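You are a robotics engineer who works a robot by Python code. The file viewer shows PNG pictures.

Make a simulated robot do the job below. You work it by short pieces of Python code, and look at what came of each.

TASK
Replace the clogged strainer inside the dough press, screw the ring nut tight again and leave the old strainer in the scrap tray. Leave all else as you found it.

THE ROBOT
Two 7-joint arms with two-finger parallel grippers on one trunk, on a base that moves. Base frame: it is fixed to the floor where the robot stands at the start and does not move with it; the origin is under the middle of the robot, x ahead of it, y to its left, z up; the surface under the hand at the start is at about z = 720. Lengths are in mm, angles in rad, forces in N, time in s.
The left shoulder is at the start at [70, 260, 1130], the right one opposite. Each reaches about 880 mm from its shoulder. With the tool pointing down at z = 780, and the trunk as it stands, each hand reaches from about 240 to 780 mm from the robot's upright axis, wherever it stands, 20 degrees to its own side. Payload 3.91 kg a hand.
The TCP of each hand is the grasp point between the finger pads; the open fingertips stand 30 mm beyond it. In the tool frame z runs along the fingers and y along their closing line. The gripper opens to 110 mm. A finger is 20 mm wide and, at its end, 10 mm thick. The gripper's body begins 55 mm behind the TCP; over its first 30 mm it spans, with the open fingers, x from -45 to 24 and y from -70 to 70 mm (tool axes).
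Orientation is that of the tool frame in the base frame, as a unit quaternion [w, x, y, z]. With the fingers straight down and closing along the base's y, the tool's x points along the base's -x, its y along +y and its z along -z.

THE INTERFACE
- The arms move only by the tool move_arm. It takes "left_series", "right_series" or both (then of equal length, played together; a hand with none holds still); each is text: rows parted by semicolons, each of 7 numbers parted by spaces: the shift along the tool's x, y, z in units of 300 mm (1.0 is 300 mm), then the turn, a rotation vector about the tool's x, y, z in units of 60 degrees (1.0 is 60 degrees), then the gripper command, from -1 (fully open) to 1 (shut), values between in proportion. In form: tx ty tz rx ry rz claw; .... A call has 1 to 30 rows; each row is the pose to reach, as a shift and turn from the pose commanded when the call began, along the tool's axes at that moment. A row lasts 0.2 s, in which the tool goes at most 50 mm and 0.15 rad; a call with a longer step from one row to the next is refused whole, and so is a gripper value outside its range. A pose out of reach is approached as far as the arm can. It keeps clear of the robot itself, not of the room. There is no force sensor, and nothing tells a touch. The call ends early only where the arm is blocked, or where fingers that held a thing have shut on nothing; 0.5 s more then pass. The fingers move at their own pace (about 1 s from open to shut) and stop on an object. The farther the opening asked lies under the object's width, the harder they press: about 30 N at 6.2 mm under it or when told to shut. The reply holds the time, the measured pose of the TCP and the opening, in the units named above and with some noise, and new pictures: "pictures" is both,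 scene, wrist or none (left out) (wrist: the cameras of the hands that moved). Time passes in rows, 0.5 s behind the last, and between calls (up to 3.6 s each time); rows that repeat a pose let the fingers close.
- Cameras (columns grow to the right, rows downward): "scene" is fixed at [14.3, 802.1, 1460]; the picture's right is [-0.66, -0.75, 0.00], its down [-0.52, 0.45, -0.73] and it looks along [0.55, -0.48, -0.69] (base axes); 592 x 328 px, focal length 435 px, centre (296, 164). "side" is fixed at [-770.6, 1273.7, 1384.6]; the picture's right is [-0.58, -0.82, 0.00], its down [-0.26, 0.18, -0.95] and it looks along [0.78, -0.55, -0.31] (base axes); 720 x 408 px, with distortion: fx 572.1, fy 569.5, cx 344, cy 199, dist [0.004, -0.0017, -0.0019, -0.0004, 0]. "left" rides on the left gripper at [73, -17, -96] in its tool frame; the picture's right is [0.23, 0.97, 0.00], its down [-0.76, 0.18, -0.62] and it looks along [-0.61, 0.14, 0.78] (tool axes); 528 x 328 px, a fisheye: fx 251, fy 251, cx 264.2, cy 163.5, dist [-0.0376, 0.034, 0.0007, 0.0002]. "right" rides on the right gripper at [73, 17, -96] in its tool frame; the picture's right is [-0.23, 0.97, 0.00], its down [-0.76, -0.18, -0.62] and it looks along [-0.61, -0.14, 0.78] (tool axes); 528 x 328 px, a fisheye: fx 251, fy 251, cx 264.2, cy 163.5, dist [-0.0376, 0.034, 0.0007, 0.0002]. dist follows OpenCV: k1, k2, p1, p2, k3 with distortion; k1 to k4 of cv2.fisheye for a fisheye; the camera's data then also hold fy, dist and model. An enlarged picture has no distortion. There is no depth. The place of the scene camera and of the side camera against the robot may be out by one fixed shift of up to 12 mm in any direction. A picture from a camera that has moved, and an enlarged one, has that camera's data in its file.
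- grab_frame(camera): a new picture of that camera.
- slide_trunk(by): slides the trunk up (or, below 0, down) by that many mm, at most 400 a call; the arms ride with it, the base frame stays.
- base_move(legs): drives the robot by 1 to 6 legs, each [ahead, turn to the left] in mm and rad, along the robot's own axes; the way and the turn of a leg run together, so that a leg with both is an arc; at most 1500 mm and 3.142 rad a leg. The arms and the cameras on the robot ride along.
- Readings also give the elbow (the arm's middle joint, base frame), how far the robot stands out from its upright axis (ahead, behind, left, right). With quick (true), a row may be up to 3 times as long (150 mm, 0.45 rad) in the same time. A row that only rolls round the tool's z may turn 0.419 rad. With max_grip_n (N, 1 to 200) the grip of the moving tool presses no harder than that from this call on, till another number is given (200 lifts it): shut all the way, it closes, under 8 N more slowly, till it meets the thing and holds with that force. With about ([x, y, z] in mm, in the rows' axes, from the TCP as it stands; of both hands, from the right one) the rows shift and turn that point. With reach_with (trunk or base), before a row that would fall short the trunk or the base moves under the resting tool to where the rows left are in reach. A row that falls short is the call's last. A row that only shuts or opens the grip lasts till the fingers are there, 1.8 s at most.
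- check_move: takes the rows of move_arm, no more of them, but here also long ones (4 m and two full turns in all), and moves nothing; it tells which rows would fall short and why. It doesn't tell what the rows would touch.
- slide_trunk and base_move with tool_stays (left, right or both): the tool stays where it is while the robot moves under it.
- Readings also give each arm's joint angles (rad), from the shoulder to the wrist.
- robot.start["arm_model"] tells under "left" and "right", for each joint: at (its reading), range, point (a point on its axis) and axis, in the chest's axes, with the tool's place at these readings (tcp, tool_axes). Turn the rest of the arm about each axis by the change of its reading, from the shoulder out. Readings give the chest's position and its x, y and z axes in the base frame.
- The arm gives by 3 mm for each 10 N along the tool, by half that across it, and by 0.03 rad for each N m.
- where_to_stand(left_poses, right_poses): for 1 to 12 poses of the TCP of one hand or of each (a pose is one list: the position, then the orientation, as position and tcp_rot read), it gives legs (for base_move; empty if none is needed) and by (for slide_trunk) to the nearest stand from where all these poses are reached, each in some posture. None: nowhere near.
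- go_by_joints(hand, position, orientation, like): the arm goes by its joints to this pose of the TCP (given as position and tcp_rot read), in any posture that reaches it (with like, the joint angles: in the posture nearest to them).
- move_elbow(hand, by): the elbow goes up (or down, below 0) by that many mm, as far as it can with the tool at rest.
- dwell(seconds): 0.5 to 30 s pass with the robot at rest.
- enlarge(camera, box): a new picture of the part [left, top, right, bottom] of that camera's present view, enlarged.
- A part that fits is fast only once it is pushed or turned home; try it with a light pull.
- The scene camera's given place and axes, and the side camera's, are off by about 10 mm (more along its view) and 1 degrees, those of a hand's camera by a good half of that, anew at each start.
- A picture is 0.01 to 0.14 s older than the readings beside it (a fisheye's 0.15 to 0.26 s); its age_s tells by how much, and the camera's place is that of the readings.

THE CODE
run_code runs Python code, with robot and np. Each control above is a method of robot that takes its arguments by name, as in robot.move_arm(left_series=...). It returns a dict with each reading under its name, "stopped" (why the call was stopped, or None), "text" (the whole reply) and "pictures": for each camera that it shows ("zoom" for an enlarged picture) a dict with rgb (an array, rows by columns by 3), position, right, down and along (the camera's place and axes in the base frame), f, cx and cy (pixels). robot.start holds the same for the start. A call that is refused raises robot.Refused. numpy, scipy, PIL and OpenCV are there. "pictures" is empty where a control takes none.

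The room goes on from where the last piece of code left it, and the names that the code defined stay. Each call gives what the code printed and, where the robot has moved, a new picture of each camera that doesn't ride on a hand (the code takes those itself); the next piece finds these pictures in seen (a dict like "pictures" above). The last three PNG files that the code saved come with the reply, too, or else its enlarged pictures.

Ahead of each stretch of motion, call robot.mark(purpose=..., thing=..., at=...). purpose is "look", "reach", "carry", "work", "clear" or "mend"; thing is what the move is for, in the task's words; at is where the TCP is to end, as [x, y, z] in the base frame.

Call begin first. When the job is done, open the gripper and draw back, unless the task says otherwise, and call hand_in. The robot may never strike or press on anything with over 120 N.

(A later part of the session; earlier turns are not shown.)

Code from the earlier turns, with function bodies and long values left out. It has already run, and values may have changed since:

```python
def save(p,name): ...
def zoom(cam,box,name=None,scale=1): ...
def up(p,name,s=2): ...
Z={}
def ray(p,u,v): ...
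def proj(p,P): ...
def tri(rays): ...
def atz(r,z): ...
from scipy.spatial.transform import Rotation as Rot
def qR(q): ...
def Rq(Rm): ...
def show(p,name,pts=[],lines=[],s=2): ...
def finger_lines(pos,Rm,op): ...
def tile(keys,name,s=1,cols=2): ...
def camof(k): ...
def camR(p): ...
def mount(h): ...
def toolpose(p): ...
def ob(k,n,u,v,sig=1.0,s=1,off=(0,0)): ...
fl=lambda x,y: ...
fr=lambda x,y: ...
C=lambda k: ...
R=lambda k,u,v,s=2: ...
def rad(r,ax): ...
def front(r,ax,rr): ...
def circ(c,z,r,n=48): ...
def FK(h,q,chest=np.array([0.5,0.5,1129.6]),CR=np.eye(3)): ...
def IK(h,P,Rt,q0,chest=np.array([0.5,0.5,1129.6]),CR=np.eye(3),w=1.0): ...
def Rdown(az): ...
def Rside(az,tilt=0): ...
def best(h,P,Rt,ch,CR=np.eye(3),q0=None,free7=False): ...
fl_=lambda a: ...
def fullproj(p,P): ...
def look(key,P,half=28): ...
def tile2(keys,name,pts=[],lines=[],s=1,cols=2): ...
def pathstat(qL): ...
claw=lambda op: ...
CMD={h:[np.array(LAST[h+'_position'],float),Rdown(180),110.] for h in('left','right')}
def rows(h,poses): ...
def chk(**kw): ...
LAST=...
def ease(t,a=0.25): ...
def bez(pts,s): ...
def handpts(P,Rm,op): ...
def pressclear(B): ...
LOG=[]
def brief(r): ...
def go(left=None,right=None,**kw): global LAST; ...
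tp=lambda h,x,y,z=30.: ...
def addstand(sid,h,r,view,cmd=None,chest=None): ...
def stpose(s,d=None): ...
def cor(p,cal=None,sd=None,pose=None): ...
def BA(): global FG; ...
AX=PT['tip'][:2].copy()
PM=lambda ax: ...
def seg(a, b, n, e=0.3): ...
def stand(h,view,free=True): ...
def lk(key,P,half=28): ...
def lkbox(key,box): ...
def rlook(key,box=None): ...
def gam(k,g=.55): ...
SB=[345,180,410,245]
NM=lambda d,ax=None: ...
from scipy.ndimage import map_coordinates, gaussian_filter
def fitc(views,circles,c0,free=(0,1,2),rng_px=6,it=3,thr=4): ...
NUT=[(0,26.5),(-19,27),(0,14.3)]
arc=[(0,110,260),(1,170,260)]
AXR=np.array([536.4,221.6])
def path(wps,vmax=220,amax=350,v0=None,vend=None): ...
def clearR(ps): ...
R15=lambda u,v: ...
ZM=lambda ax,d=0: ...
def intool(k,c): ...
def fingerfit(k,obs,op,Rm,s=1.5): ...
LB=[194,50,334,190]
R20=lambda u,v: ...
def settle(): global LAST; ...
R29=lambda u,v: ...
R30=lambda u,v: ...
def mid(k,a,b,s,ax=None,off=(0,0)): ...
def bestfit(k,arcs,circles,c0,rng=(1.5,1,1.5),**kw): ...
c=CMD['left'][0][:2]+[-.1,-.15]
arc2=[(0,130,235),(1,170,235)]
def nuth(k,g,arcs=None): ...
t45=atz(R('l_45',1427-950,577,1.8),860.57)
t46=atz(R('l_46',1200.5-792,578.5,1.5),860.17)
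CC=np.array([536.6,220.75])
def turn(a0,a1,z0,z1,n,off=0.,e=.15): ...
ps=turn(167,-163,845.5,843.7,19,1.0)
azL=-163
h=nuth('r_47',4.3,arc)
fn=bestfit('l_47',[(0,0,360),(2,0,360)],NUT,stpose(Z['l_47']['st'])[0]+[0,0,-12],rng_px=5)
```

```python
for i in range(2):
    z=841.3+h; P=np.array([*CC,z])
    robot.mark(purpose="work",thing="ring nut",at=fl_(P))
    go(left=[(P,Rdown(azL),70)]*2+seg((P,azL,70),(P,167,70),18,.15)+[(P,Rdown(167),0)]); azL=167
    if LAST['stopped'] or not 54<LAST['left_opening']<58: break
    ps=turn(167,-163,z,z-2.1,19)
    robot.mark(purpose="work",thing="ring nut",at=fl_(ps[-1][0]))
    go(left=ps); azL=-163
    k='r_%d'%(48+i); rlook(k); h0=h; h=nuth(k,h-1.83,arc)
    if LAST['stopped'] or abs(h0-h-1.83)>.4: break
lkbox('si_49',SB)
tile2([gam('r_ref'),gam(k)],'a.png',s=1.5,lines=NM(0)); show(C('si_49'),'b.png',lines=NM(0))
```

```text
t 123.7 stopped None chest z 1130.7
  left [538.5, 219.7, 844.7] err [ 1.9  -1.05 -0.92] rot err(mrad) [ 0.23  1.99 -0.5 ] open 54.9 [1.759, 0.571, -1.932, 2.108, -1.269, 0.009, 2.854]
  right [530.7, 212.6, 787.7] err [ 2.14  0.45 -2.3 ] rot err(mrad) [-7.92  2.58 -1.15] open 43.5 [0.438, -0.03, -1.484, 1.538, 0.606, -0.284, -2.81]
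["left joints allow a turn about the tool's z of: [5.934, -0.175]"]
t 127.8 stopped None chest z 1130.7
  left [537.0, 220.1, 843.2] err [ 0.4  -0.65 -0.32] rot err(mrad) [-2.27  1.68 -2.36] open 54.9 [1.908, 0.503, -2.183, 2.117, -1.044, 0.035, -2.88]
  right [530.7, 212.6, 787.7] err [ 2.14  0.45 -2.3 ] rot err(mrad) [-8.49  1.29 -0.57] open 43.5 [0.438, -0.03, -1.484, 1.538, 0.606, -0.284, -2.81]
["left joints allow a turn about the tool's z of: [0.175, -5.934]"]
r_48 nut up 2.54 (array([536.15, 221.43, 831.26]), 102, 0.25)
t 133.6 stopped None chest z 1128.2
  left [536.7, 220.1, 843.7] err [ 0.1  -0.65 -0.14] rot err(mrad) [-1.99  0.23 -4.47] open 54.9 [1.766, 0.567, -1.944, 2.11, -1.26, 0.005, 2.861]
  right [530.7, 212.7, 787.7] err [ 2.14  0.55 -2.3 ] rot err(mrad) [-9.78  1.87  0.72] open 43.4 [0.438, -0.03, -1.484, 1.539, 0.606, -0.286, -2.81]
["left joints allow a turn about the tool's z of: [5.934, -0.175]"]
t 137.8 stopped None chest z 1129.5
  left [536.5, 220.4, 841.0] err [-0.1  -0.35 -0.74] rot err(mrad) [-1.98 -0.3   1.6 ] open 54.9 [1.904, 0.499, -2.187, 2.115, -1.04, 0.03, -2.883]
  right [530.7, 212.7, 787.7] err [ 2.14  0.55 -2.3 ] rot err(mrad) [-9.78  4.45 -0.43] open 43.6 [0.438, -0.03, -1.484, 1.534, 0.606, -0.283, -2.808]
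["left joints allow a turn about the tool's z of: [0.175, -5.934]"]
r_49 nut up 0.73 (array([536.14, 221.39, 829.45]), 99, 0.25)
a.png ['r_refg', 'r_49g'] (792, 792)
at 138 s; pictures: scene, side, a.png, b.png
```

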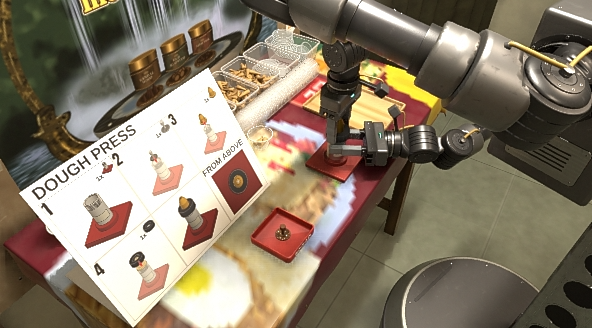

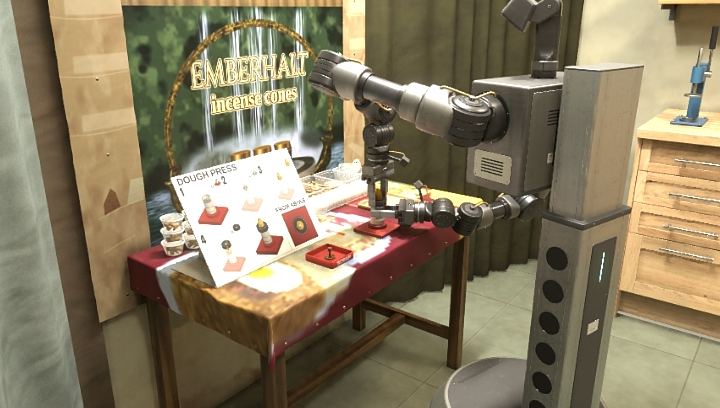

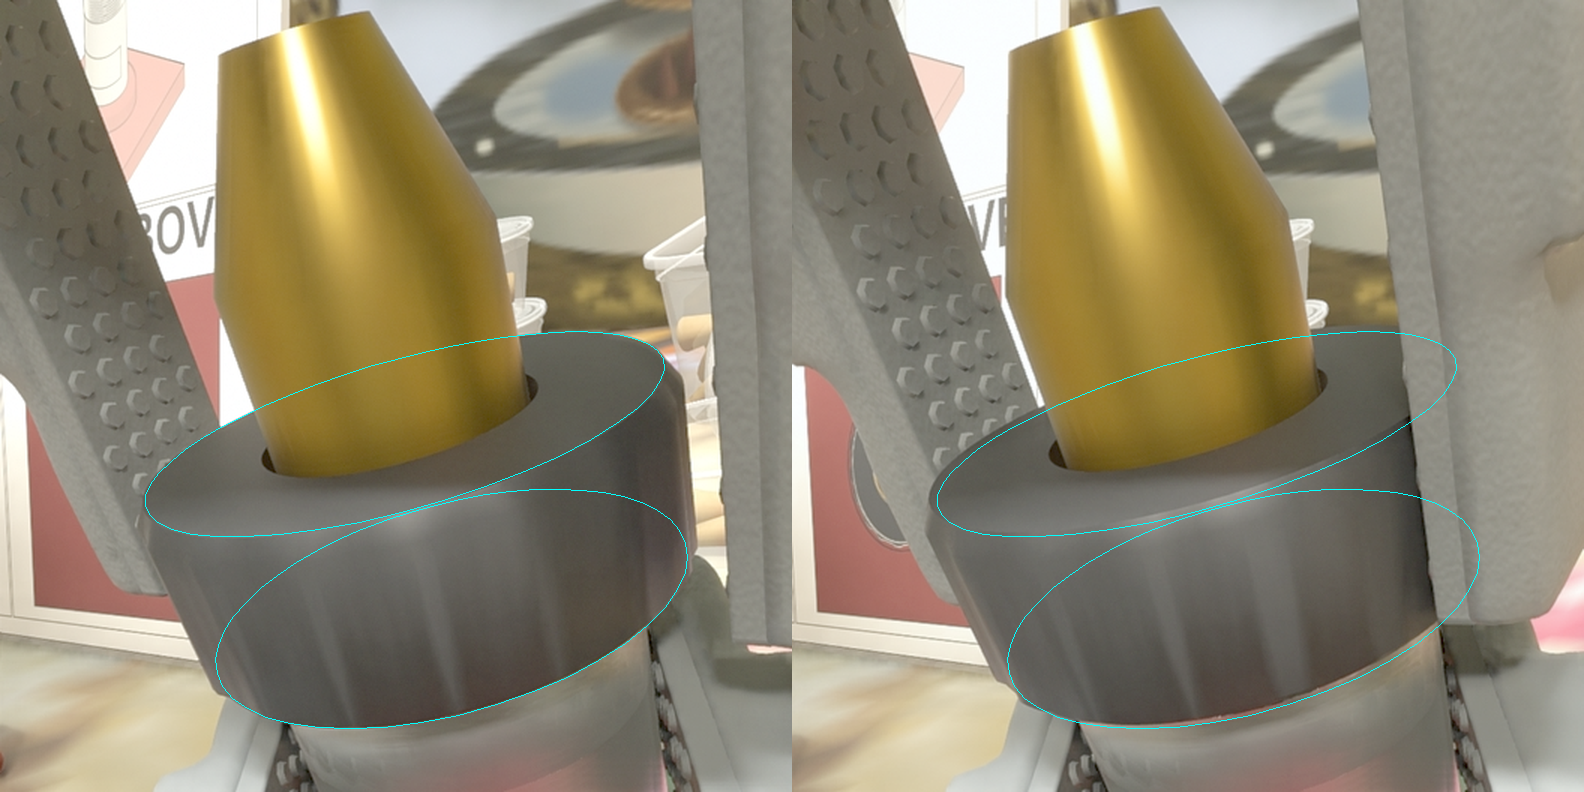

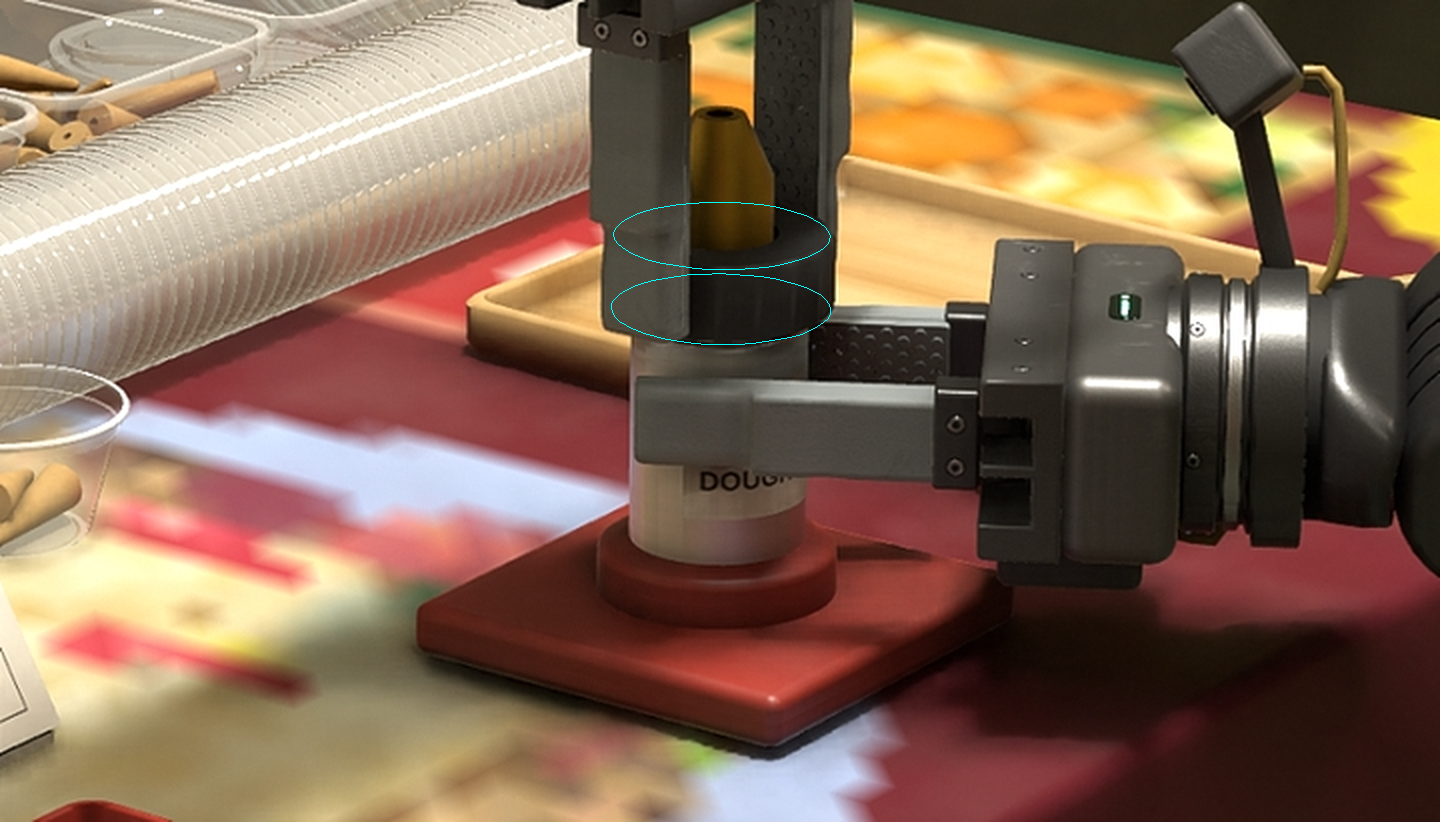

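```python
z=841.3+h; P=np.array([*CC,z])
robot.mark(purpose="work",thing="ring nut",at=fl_(P))
go(left=[(P,Rdown(azL),70)]*2+seg((P,azL,70),(P,2,70),10,.2)+[(P,Rdown(2),0)]); azL=2
lkbox('l_50',LB)
go(left=turn(2,-90,z,z-.6,8,e=.35)); azL=-90
lkbox('l_51',LB);rlook('r_51');lkbox('si_51',SB)
tile2([gam('l_50'),gam('l_51'),gam('r_51')],'a.png',s=1.5); show(C('si_51'),'b.png',lines=NM(0))
```

```text
t 142.0 stopped None chest z 1129.4
  left [536.5, 220.4, 840.8] err [-0.1  -0.35 -1.23] rot err(mrad) [ 4.03 -1.93 -1.09] open 56.3 [1.822, 0.541, -2.049, 2.112, -1.168, 0.012, -0.014]
  right [530.7, 212.7, 787.7] err [ 2.14  0.55 -2.3 ] rot err(mrad) [-9.78  1.87  0.72] open 43.6 [0.438, -0.03, -1.484, 1.536, 0.606, -0.283, -2.81]
["left joints allow a turn about the tool's z of: [2.967, -2.967]"]
t 144.0 stopped None chest z 1129.5
  left [536.9, 221.7, 840.9] err [ 0.3   0.95 -0.53] rot err(mrad) [0. 0. 0.] open 56.3 [1.873, 0.517, -2.136, 2.115, -1.087, 0.021, -1.613]
  right [530.7, 212.7, 787.7] err [ 2.14  0.55 -2.3 ] rot err(mrad) [-7.92  2.58 -1.15] open 43.5 [0.438, -0.03, -1.484, 1.536, 0.606, -0.283, -2.81]
["left joints allow a turn about the tool's z of: [1.396, -4.538]"]
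a.png ['l_50g', 'l_51g', 'r_51g'] (792, 792)
at 144 s; pictures: scene, side, a.png, b.png
```

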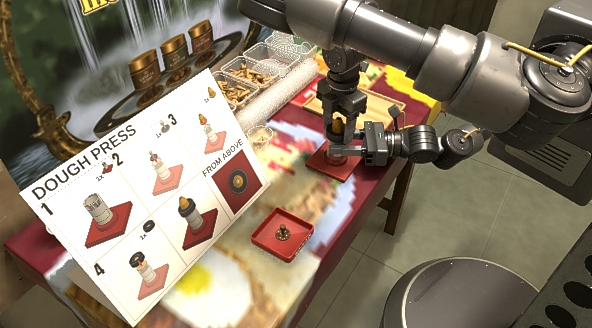

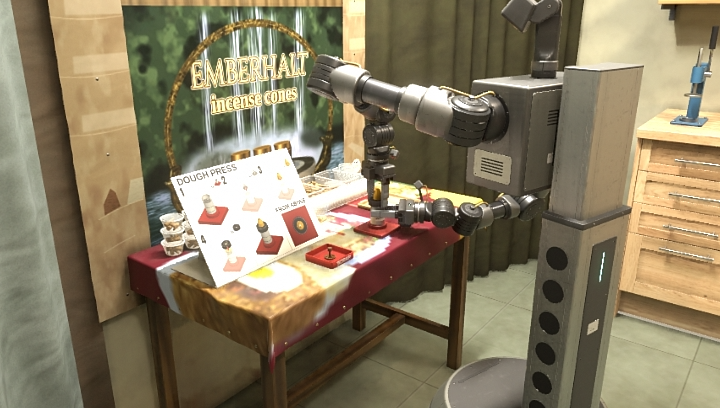

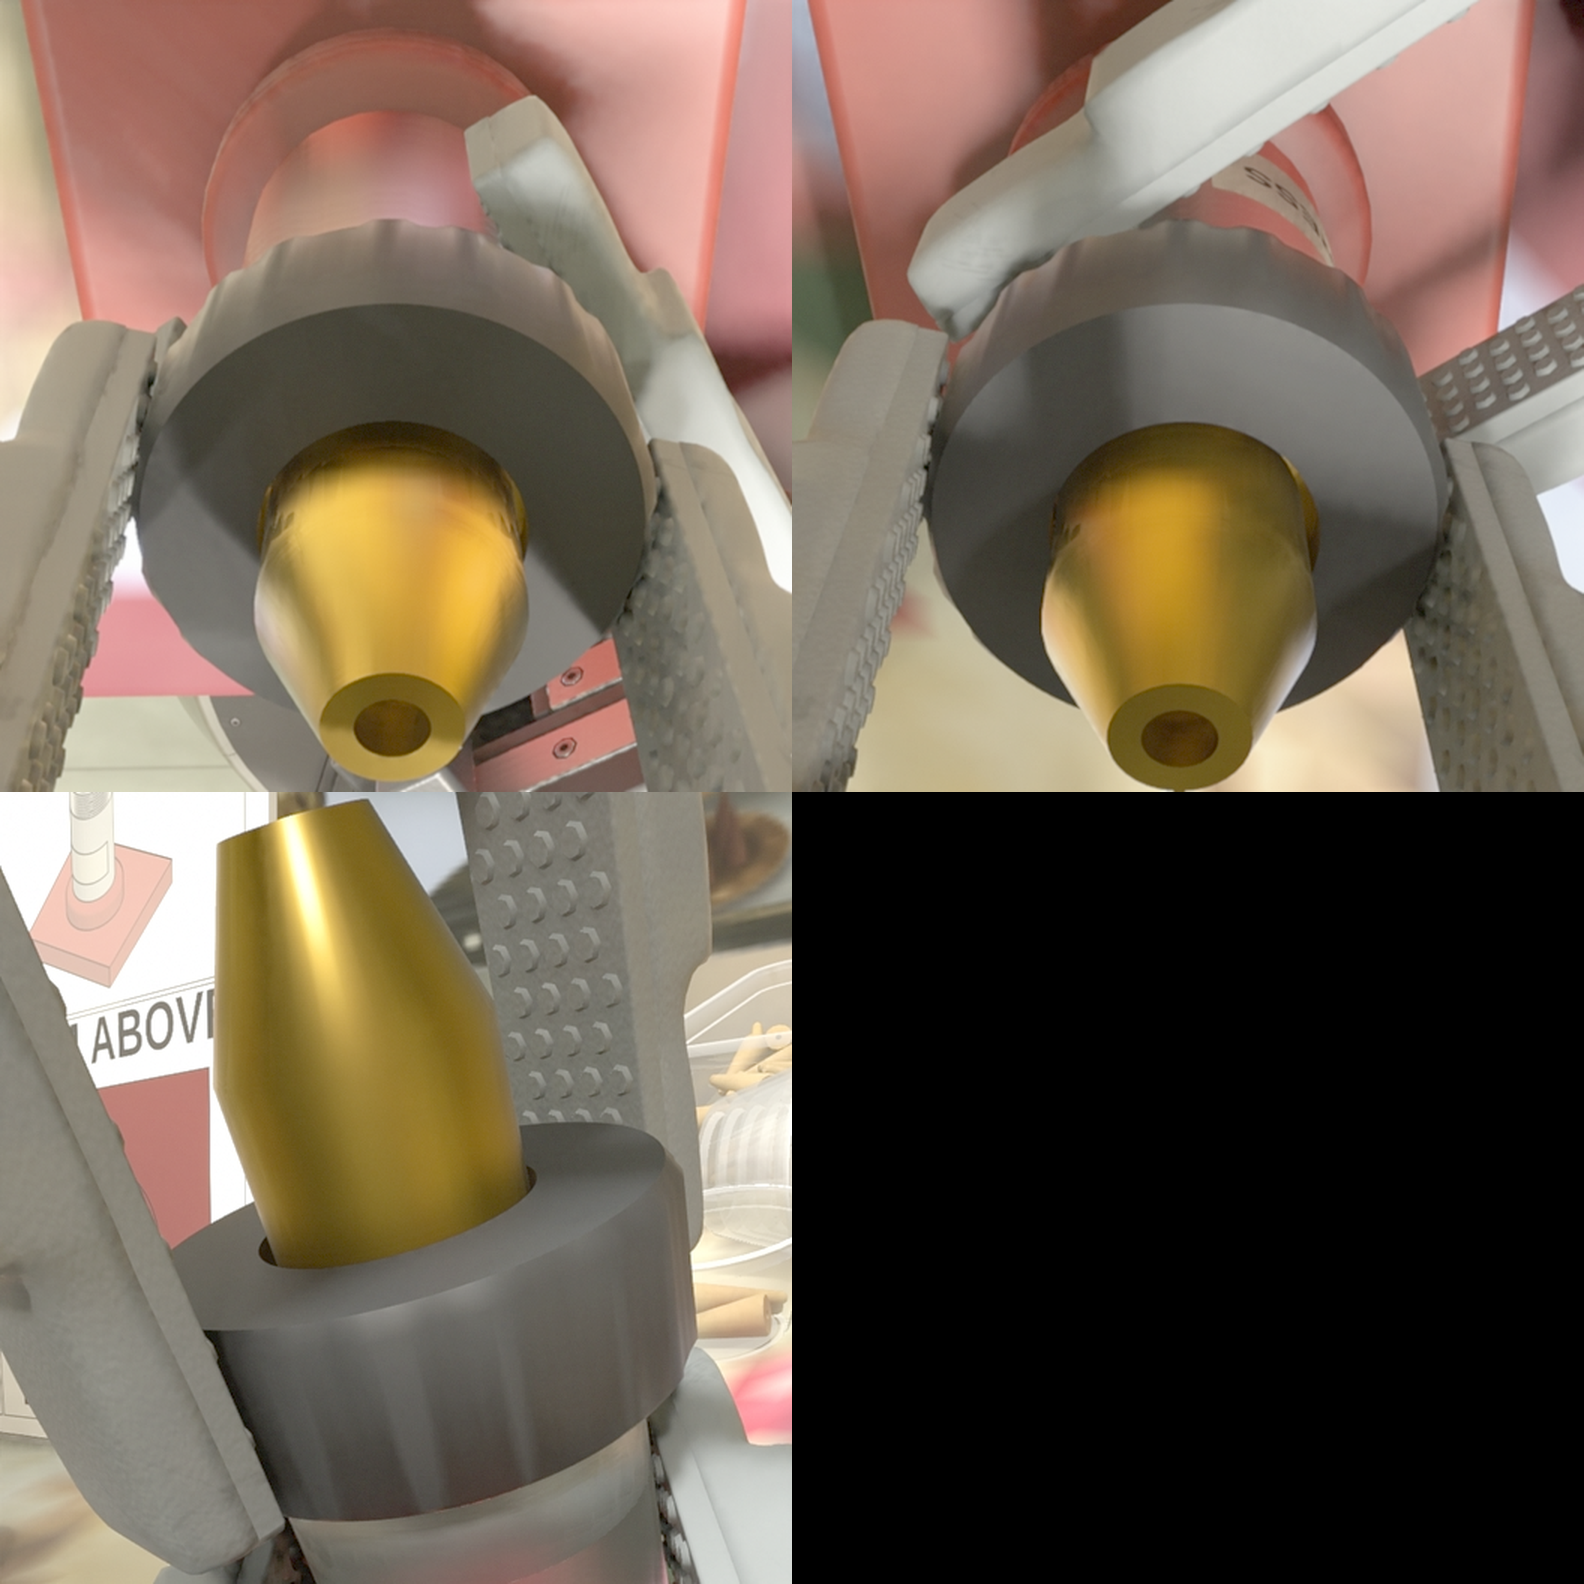

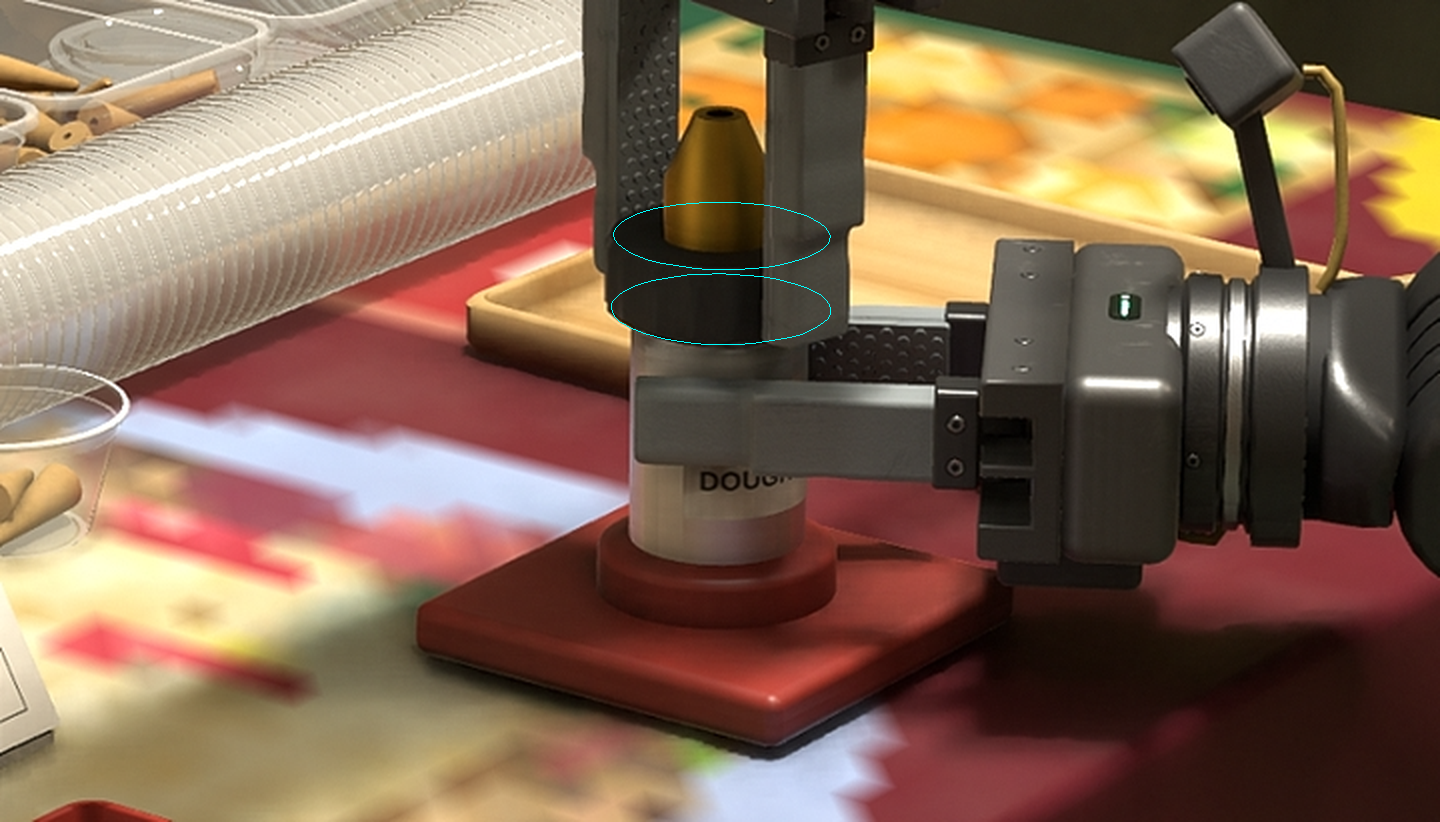

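```python
def lag(): return 1000*Rot.from_matrix(CMD['left'][1].T@qR(LAST['left_tcp_rot'])).as_rotvec()[2]
robot.mark(purpose="work",thing="ring nut",at=fl_([*CC,841.2]))
keys=['l_51']; op0=LAST['left_opening']
for i in range(3):
    z=CMD['left'][0][2]
    go(left=turn(azL,azL-12,z,z-.07,2,e=.3)); azL-=12
    k='l_52_%d'%i; lkbox(k,LB); keys.append(k); rlook('r_52_%d'%i); print('az',azL,'lag',lag())
    nuth('r_52_%d'%i,0,[(0,200,360),(1,210,290)])
    if lag()<-8 or abs(LAST['left_opening']-op0)>.25 or LAST['stopped']: break
lkbox('si_52',SB)
tile2([gam(k) for k in keys],'a.png',s=1.5); show(C('si_52'),'b.png',lines=NM(0))
```

```text
t 144.7 stopped None chest z 1129.5
  left [537.0, 221.7, 840.9] err [ 0.4   0.95 -0.46] rot err(mrad) [  0.     0.   -22.49] open 56.3 [1.874, 0.517, -2.138, 2.115, -1.084, 0.021, -1.801]
  right [530.7, 212.7, 787.7] err [ 2.14  0.55 -2.3 ] rot err(mrad) [-8.49  1.29 -0.57] open 43.5 [0.438, -0.03, -1.484, 1.536, 0.606, -0.283, -2.81]
["left joints allow a turn about the tool's z of: [1.222, -4.712]"]
az -102 lag -22.485947922140696
r_52_0 nut up 0.34 (array([536.39, 220.81, 829.06]), 88, 0.27)
a.png ['l_51g', 'l_52_0g'] (792, 792)
at 145 s; pictures: scene, side, a.png, b.png
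```

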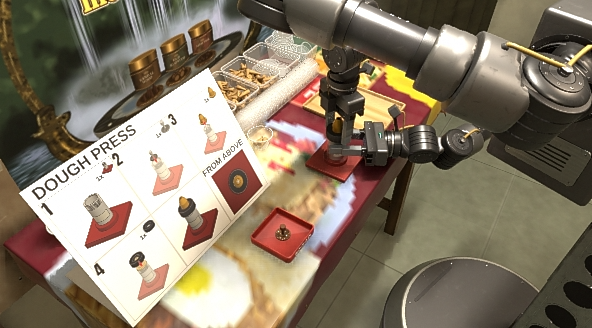

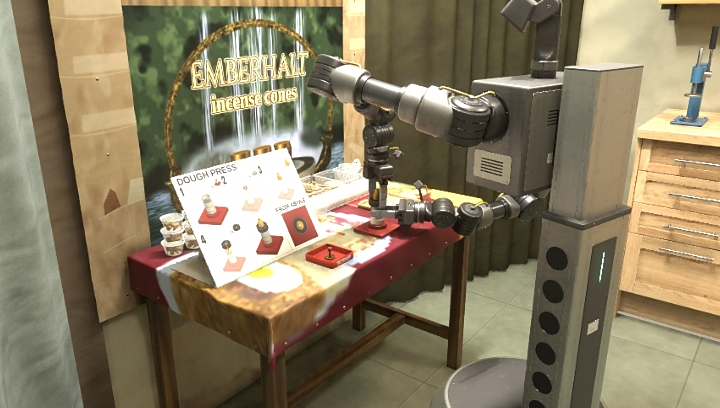

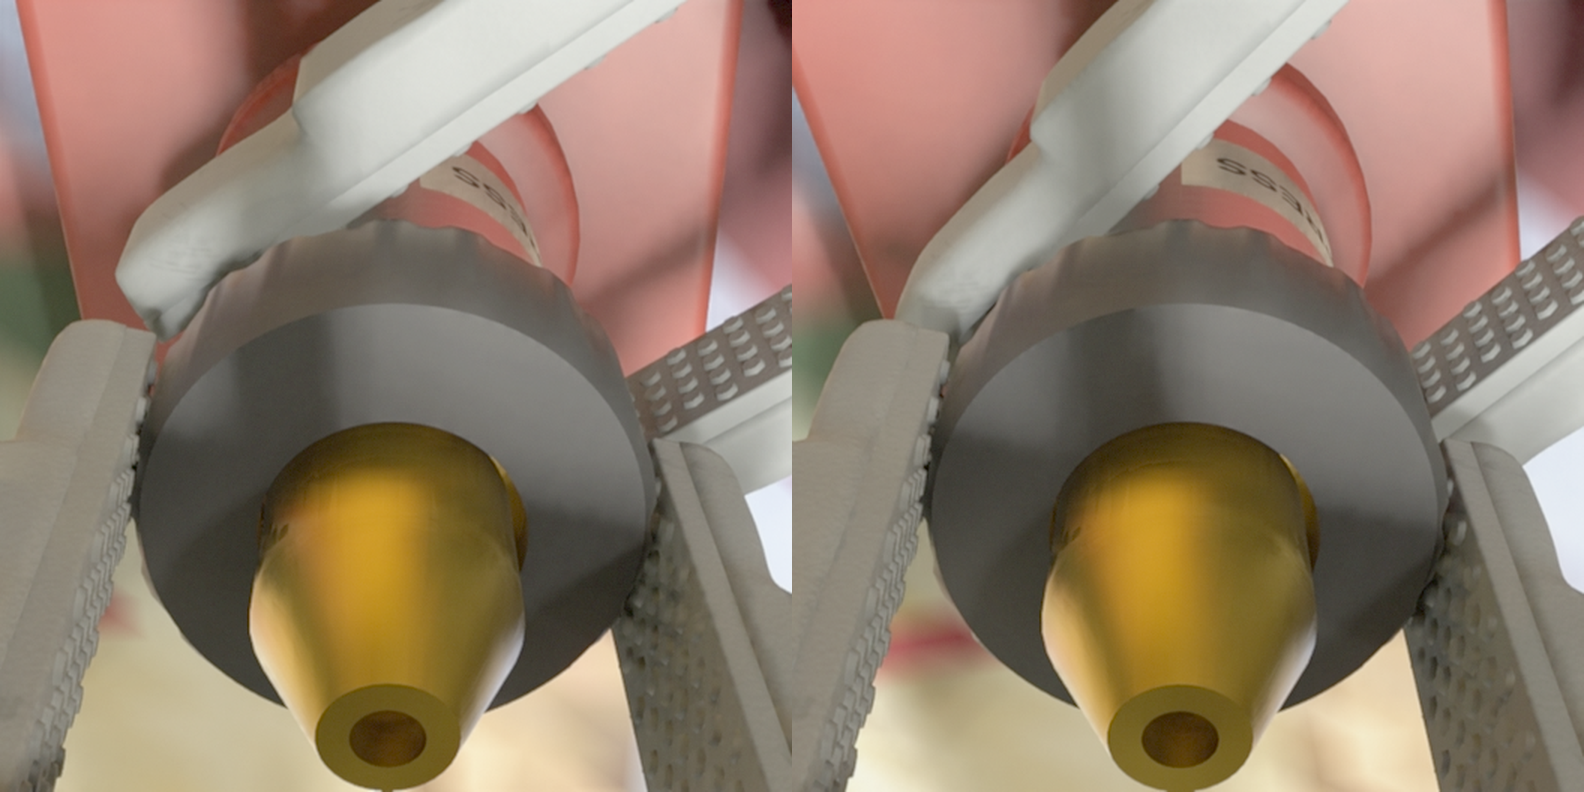

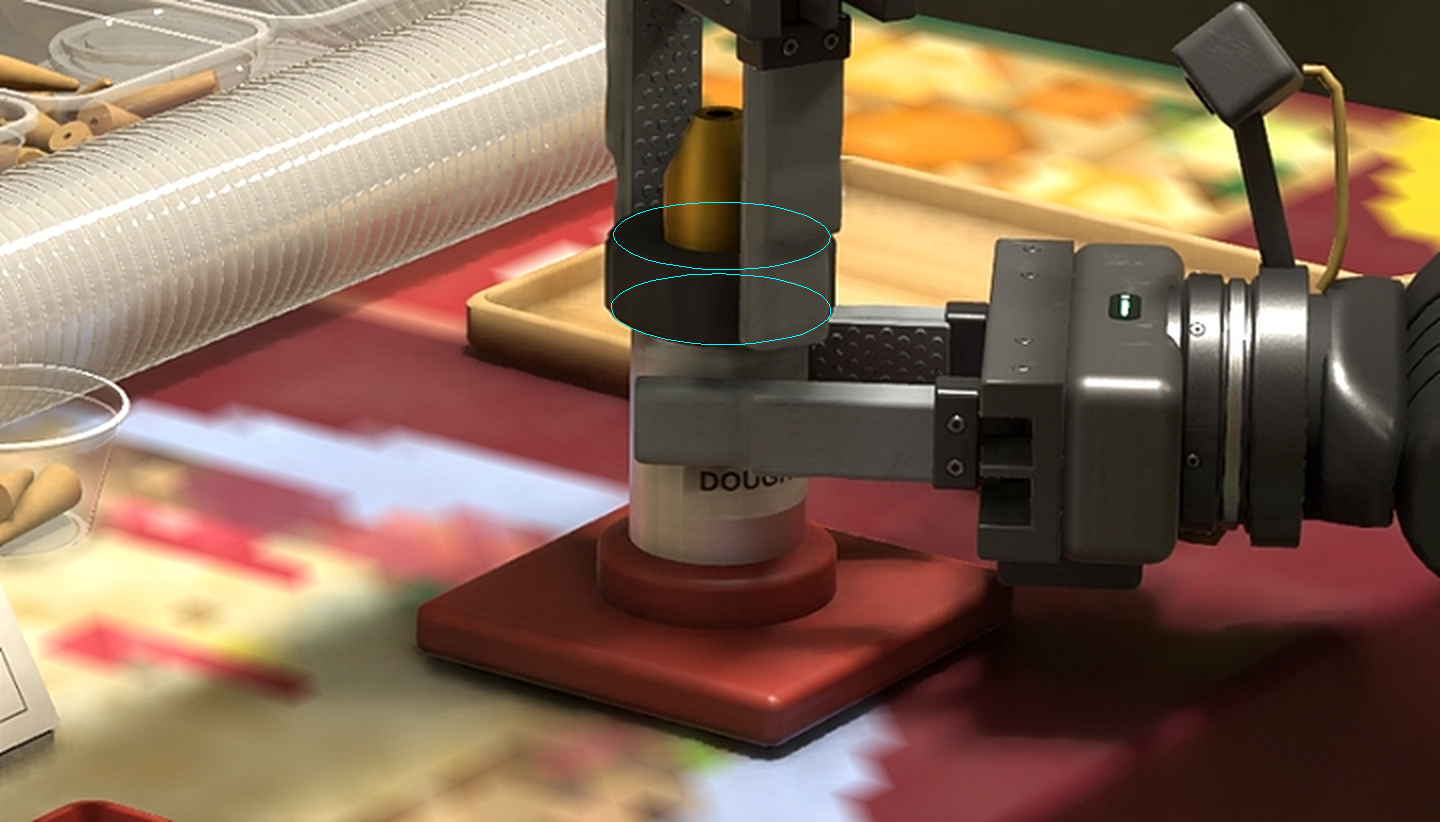

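```python
z=CMD['left'][0][2]
go(left=turn(azL,azL-6,z,z,4,e=.4)); azL-=6; print(lag())
lkbox('l_53',LB); rlook('r_53'); lkbox('si_53',SB)
for k in('r_ref','r_51','r_52_0','r_53'): nuth(k,0,[(0,200,360),(1,210,290)])
tile2([gam(k) for k in ('l_52_0','l_53','r_52_0','r_53')],'a.png',s=1.5); show(C('si_53'),'b.png',lines=NM(0))
```

```text
t 146.1 stopped None chest z 1129.5
  left [537.2, 222.1, 841.1] err [ 0.6   1.35 -0.26] rot err(mrad) [  0.     0.   -10.37] open 55.8 [1.876, 0.517, -2.142, 2.114, -1.082, 0.024, -1.92]
  right [530.7, 212.7, 787.7] err [ 2.14  0.55 -2.3 ] rot err(mrad) [-8.49  1.29 -0.57] open 43.5 [0.436, -0.03, -1.484, 1.536, 0.607, -0.284, -2.81]
["left joints allow a turn about the tool's z of: [1.047, -4.887]"]
-10.365822777320707
r_ref nut up -0.03 (array([537.01, 221.31, 828.69]), 93, 0.24)
r_51 nut up 0.35 (array([536.48, 220.84, 829.07]), 99, 0.24)
r_52_0 nut up 0.34 (array([536.39, 220.81, 829.06]), 88, 0.27)
r_53 nut up 0.38 (array([536.31, 220.73, 829.1 ]), 88, 0.27)
a.png ['l_52_0g', 'l_53g', 'r_52_0g', 'r_53g'] (792, 792)
at 146 s; pictures: scene, side, a.png, b.png
```

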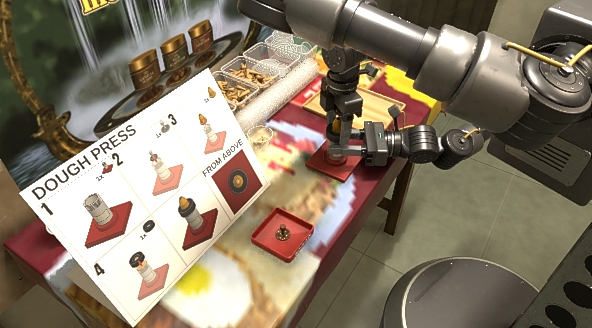

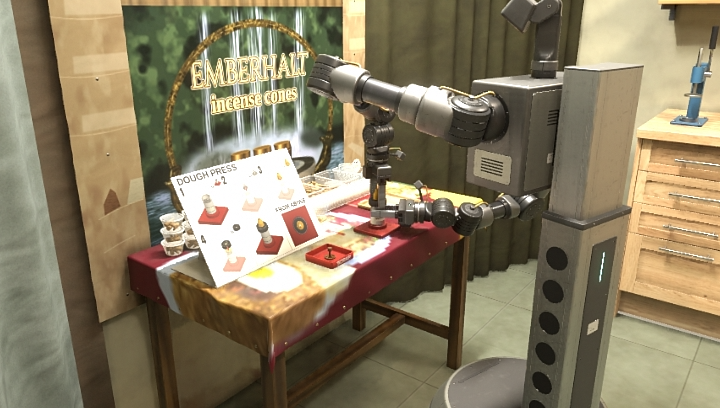

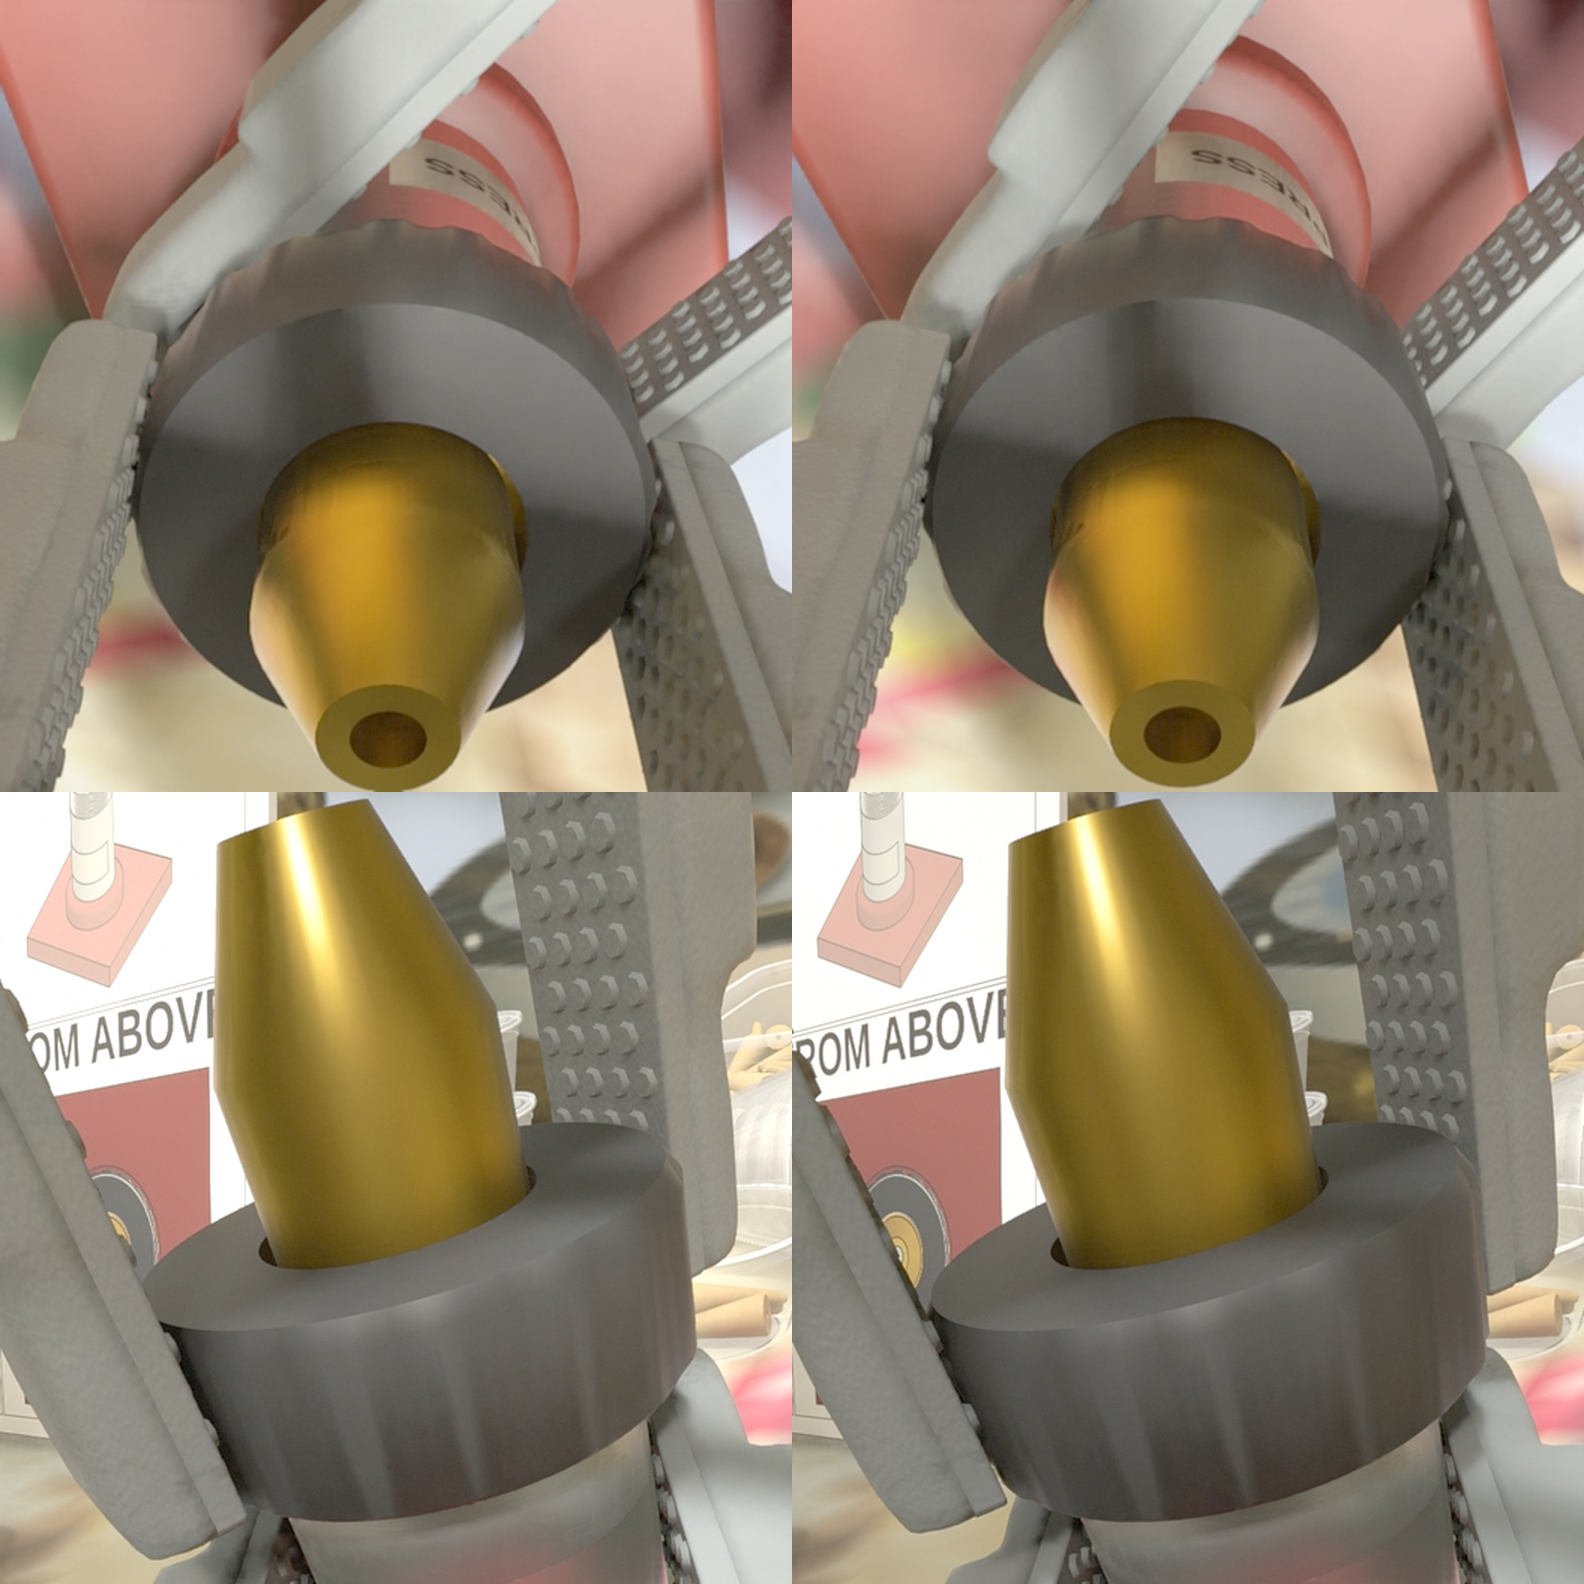

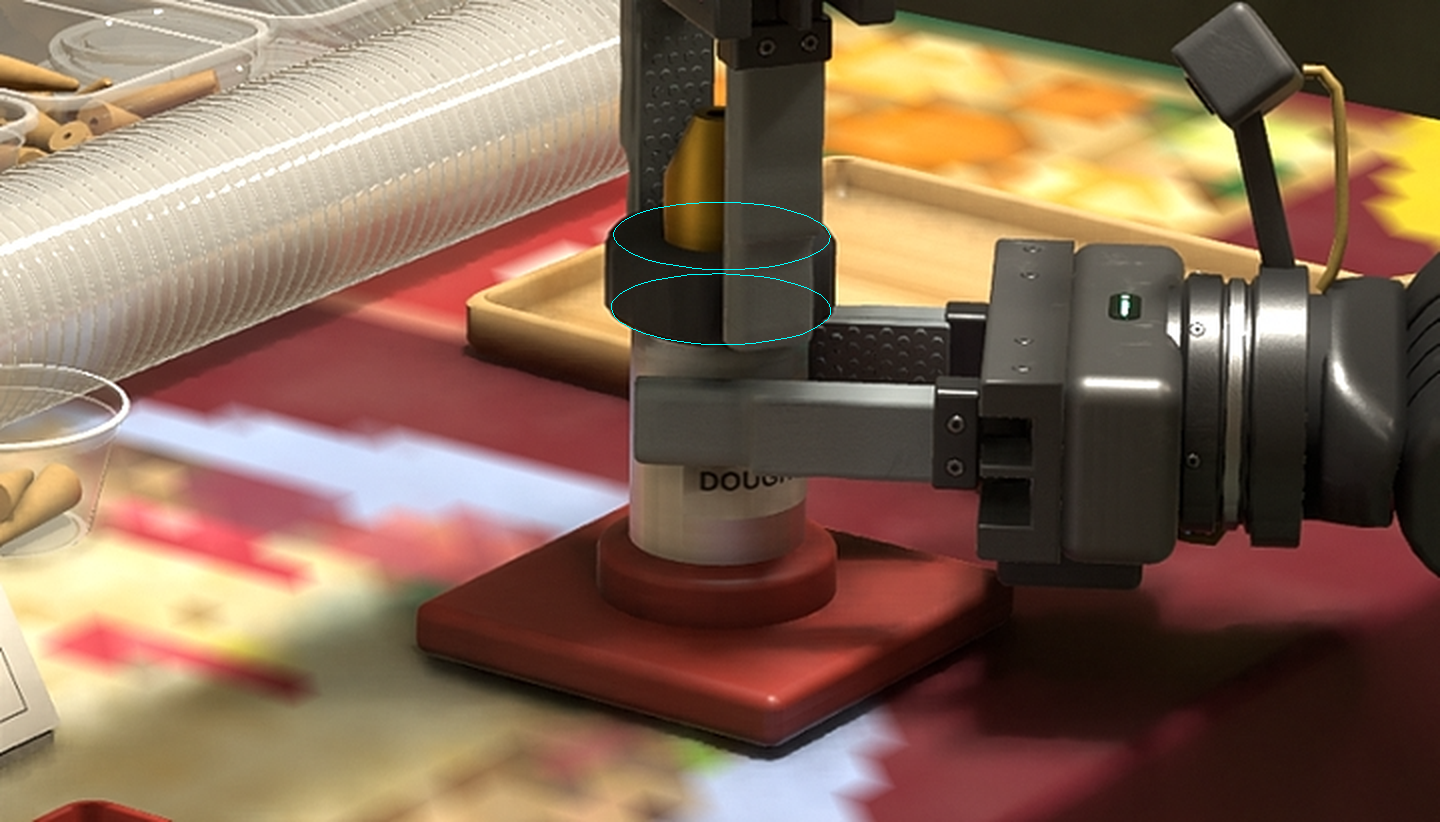

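```python
def strip(k,zr=(812,824)):
    p=C(k); a=np.radians(np.arange(170,290,.25)); im=(p['rgb'].astype(float).mean(2)/255)**.55; rows_=[]
    cc=np.array([536.3,221.2]) if k!='r_ref' else np.array([536.6,221.5])
    for zz in np.linspace(*zr,25):
        uv=proj(p,np.stack([cc[0]+28*np.cos(a),cc[1]+28*np.sin(a),np.full(len(a),zz)],1)); rows_.append(map_coordinates(im,[uv[:,1],uv[:,0]],order=1))
    s=np.mean(rows_,0); return s-gaussian_filter(s,16)
def shift(k0,k1):
    a,b=strip(k0),strip(k1); ds=np.arange(-20,70); cs=[np.corrcoef(a[130:400],b[130-d:400-d])[0,1] for d in ds]; return ds[int(np.argmax(cs))]*.25,round(max(cs),2)
print(shift('r_51','r_52_0'),shift('r_52_0','r_53'))
go(left=turn(azL,azL-9,z,z,5,e=.4)); azL-=9; print(lag())
lkbox('l_54',LB); rlook('r_54'); lkbox('si_54',SB); print('nut turned',shift('r_53','r_54'))
tile2([gam(k) for k in ('l_53','l_54','r_53','r_54')],'a.png',s=1.5); show(C('si_54'),'b.png',lines=NM(0))
```

```text
(np.float64(9.25), np.float64(0.93)) (np.float64(4.5), np.float64(0.99))
t 147.4 stopped None chest z 1129.5
  left [537.5, 220.9, 842.7] err [0.9  0.15 1.34] rot err(mrad) [  0.66   2.75 -19.34] open 54.9 [1.878, 0.515, -2.142, 2.114, -1.08, 0.024, -2.065]
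  right [530.7, 212.7, 787.7] err [ 2.14  0.55 -2.3 ] rot err(mrad) [-11.07   1.29  -0.58] open 43.5 [0.436, -0.03, -1.484, 1.536, 0.607, -0.284, -2.81]
["left joints allow a turn about the tool's z of: [0.873, -5.061]"]
-19.336283466885753
nut turned (np.float64(0.0), np.float64(0.98))
a.png ['l_53g', 'l_54g', 'r_53g', 'r_54g'] (792, 792)
at 147 s; pictures: scene, side, a.png, b.png
```

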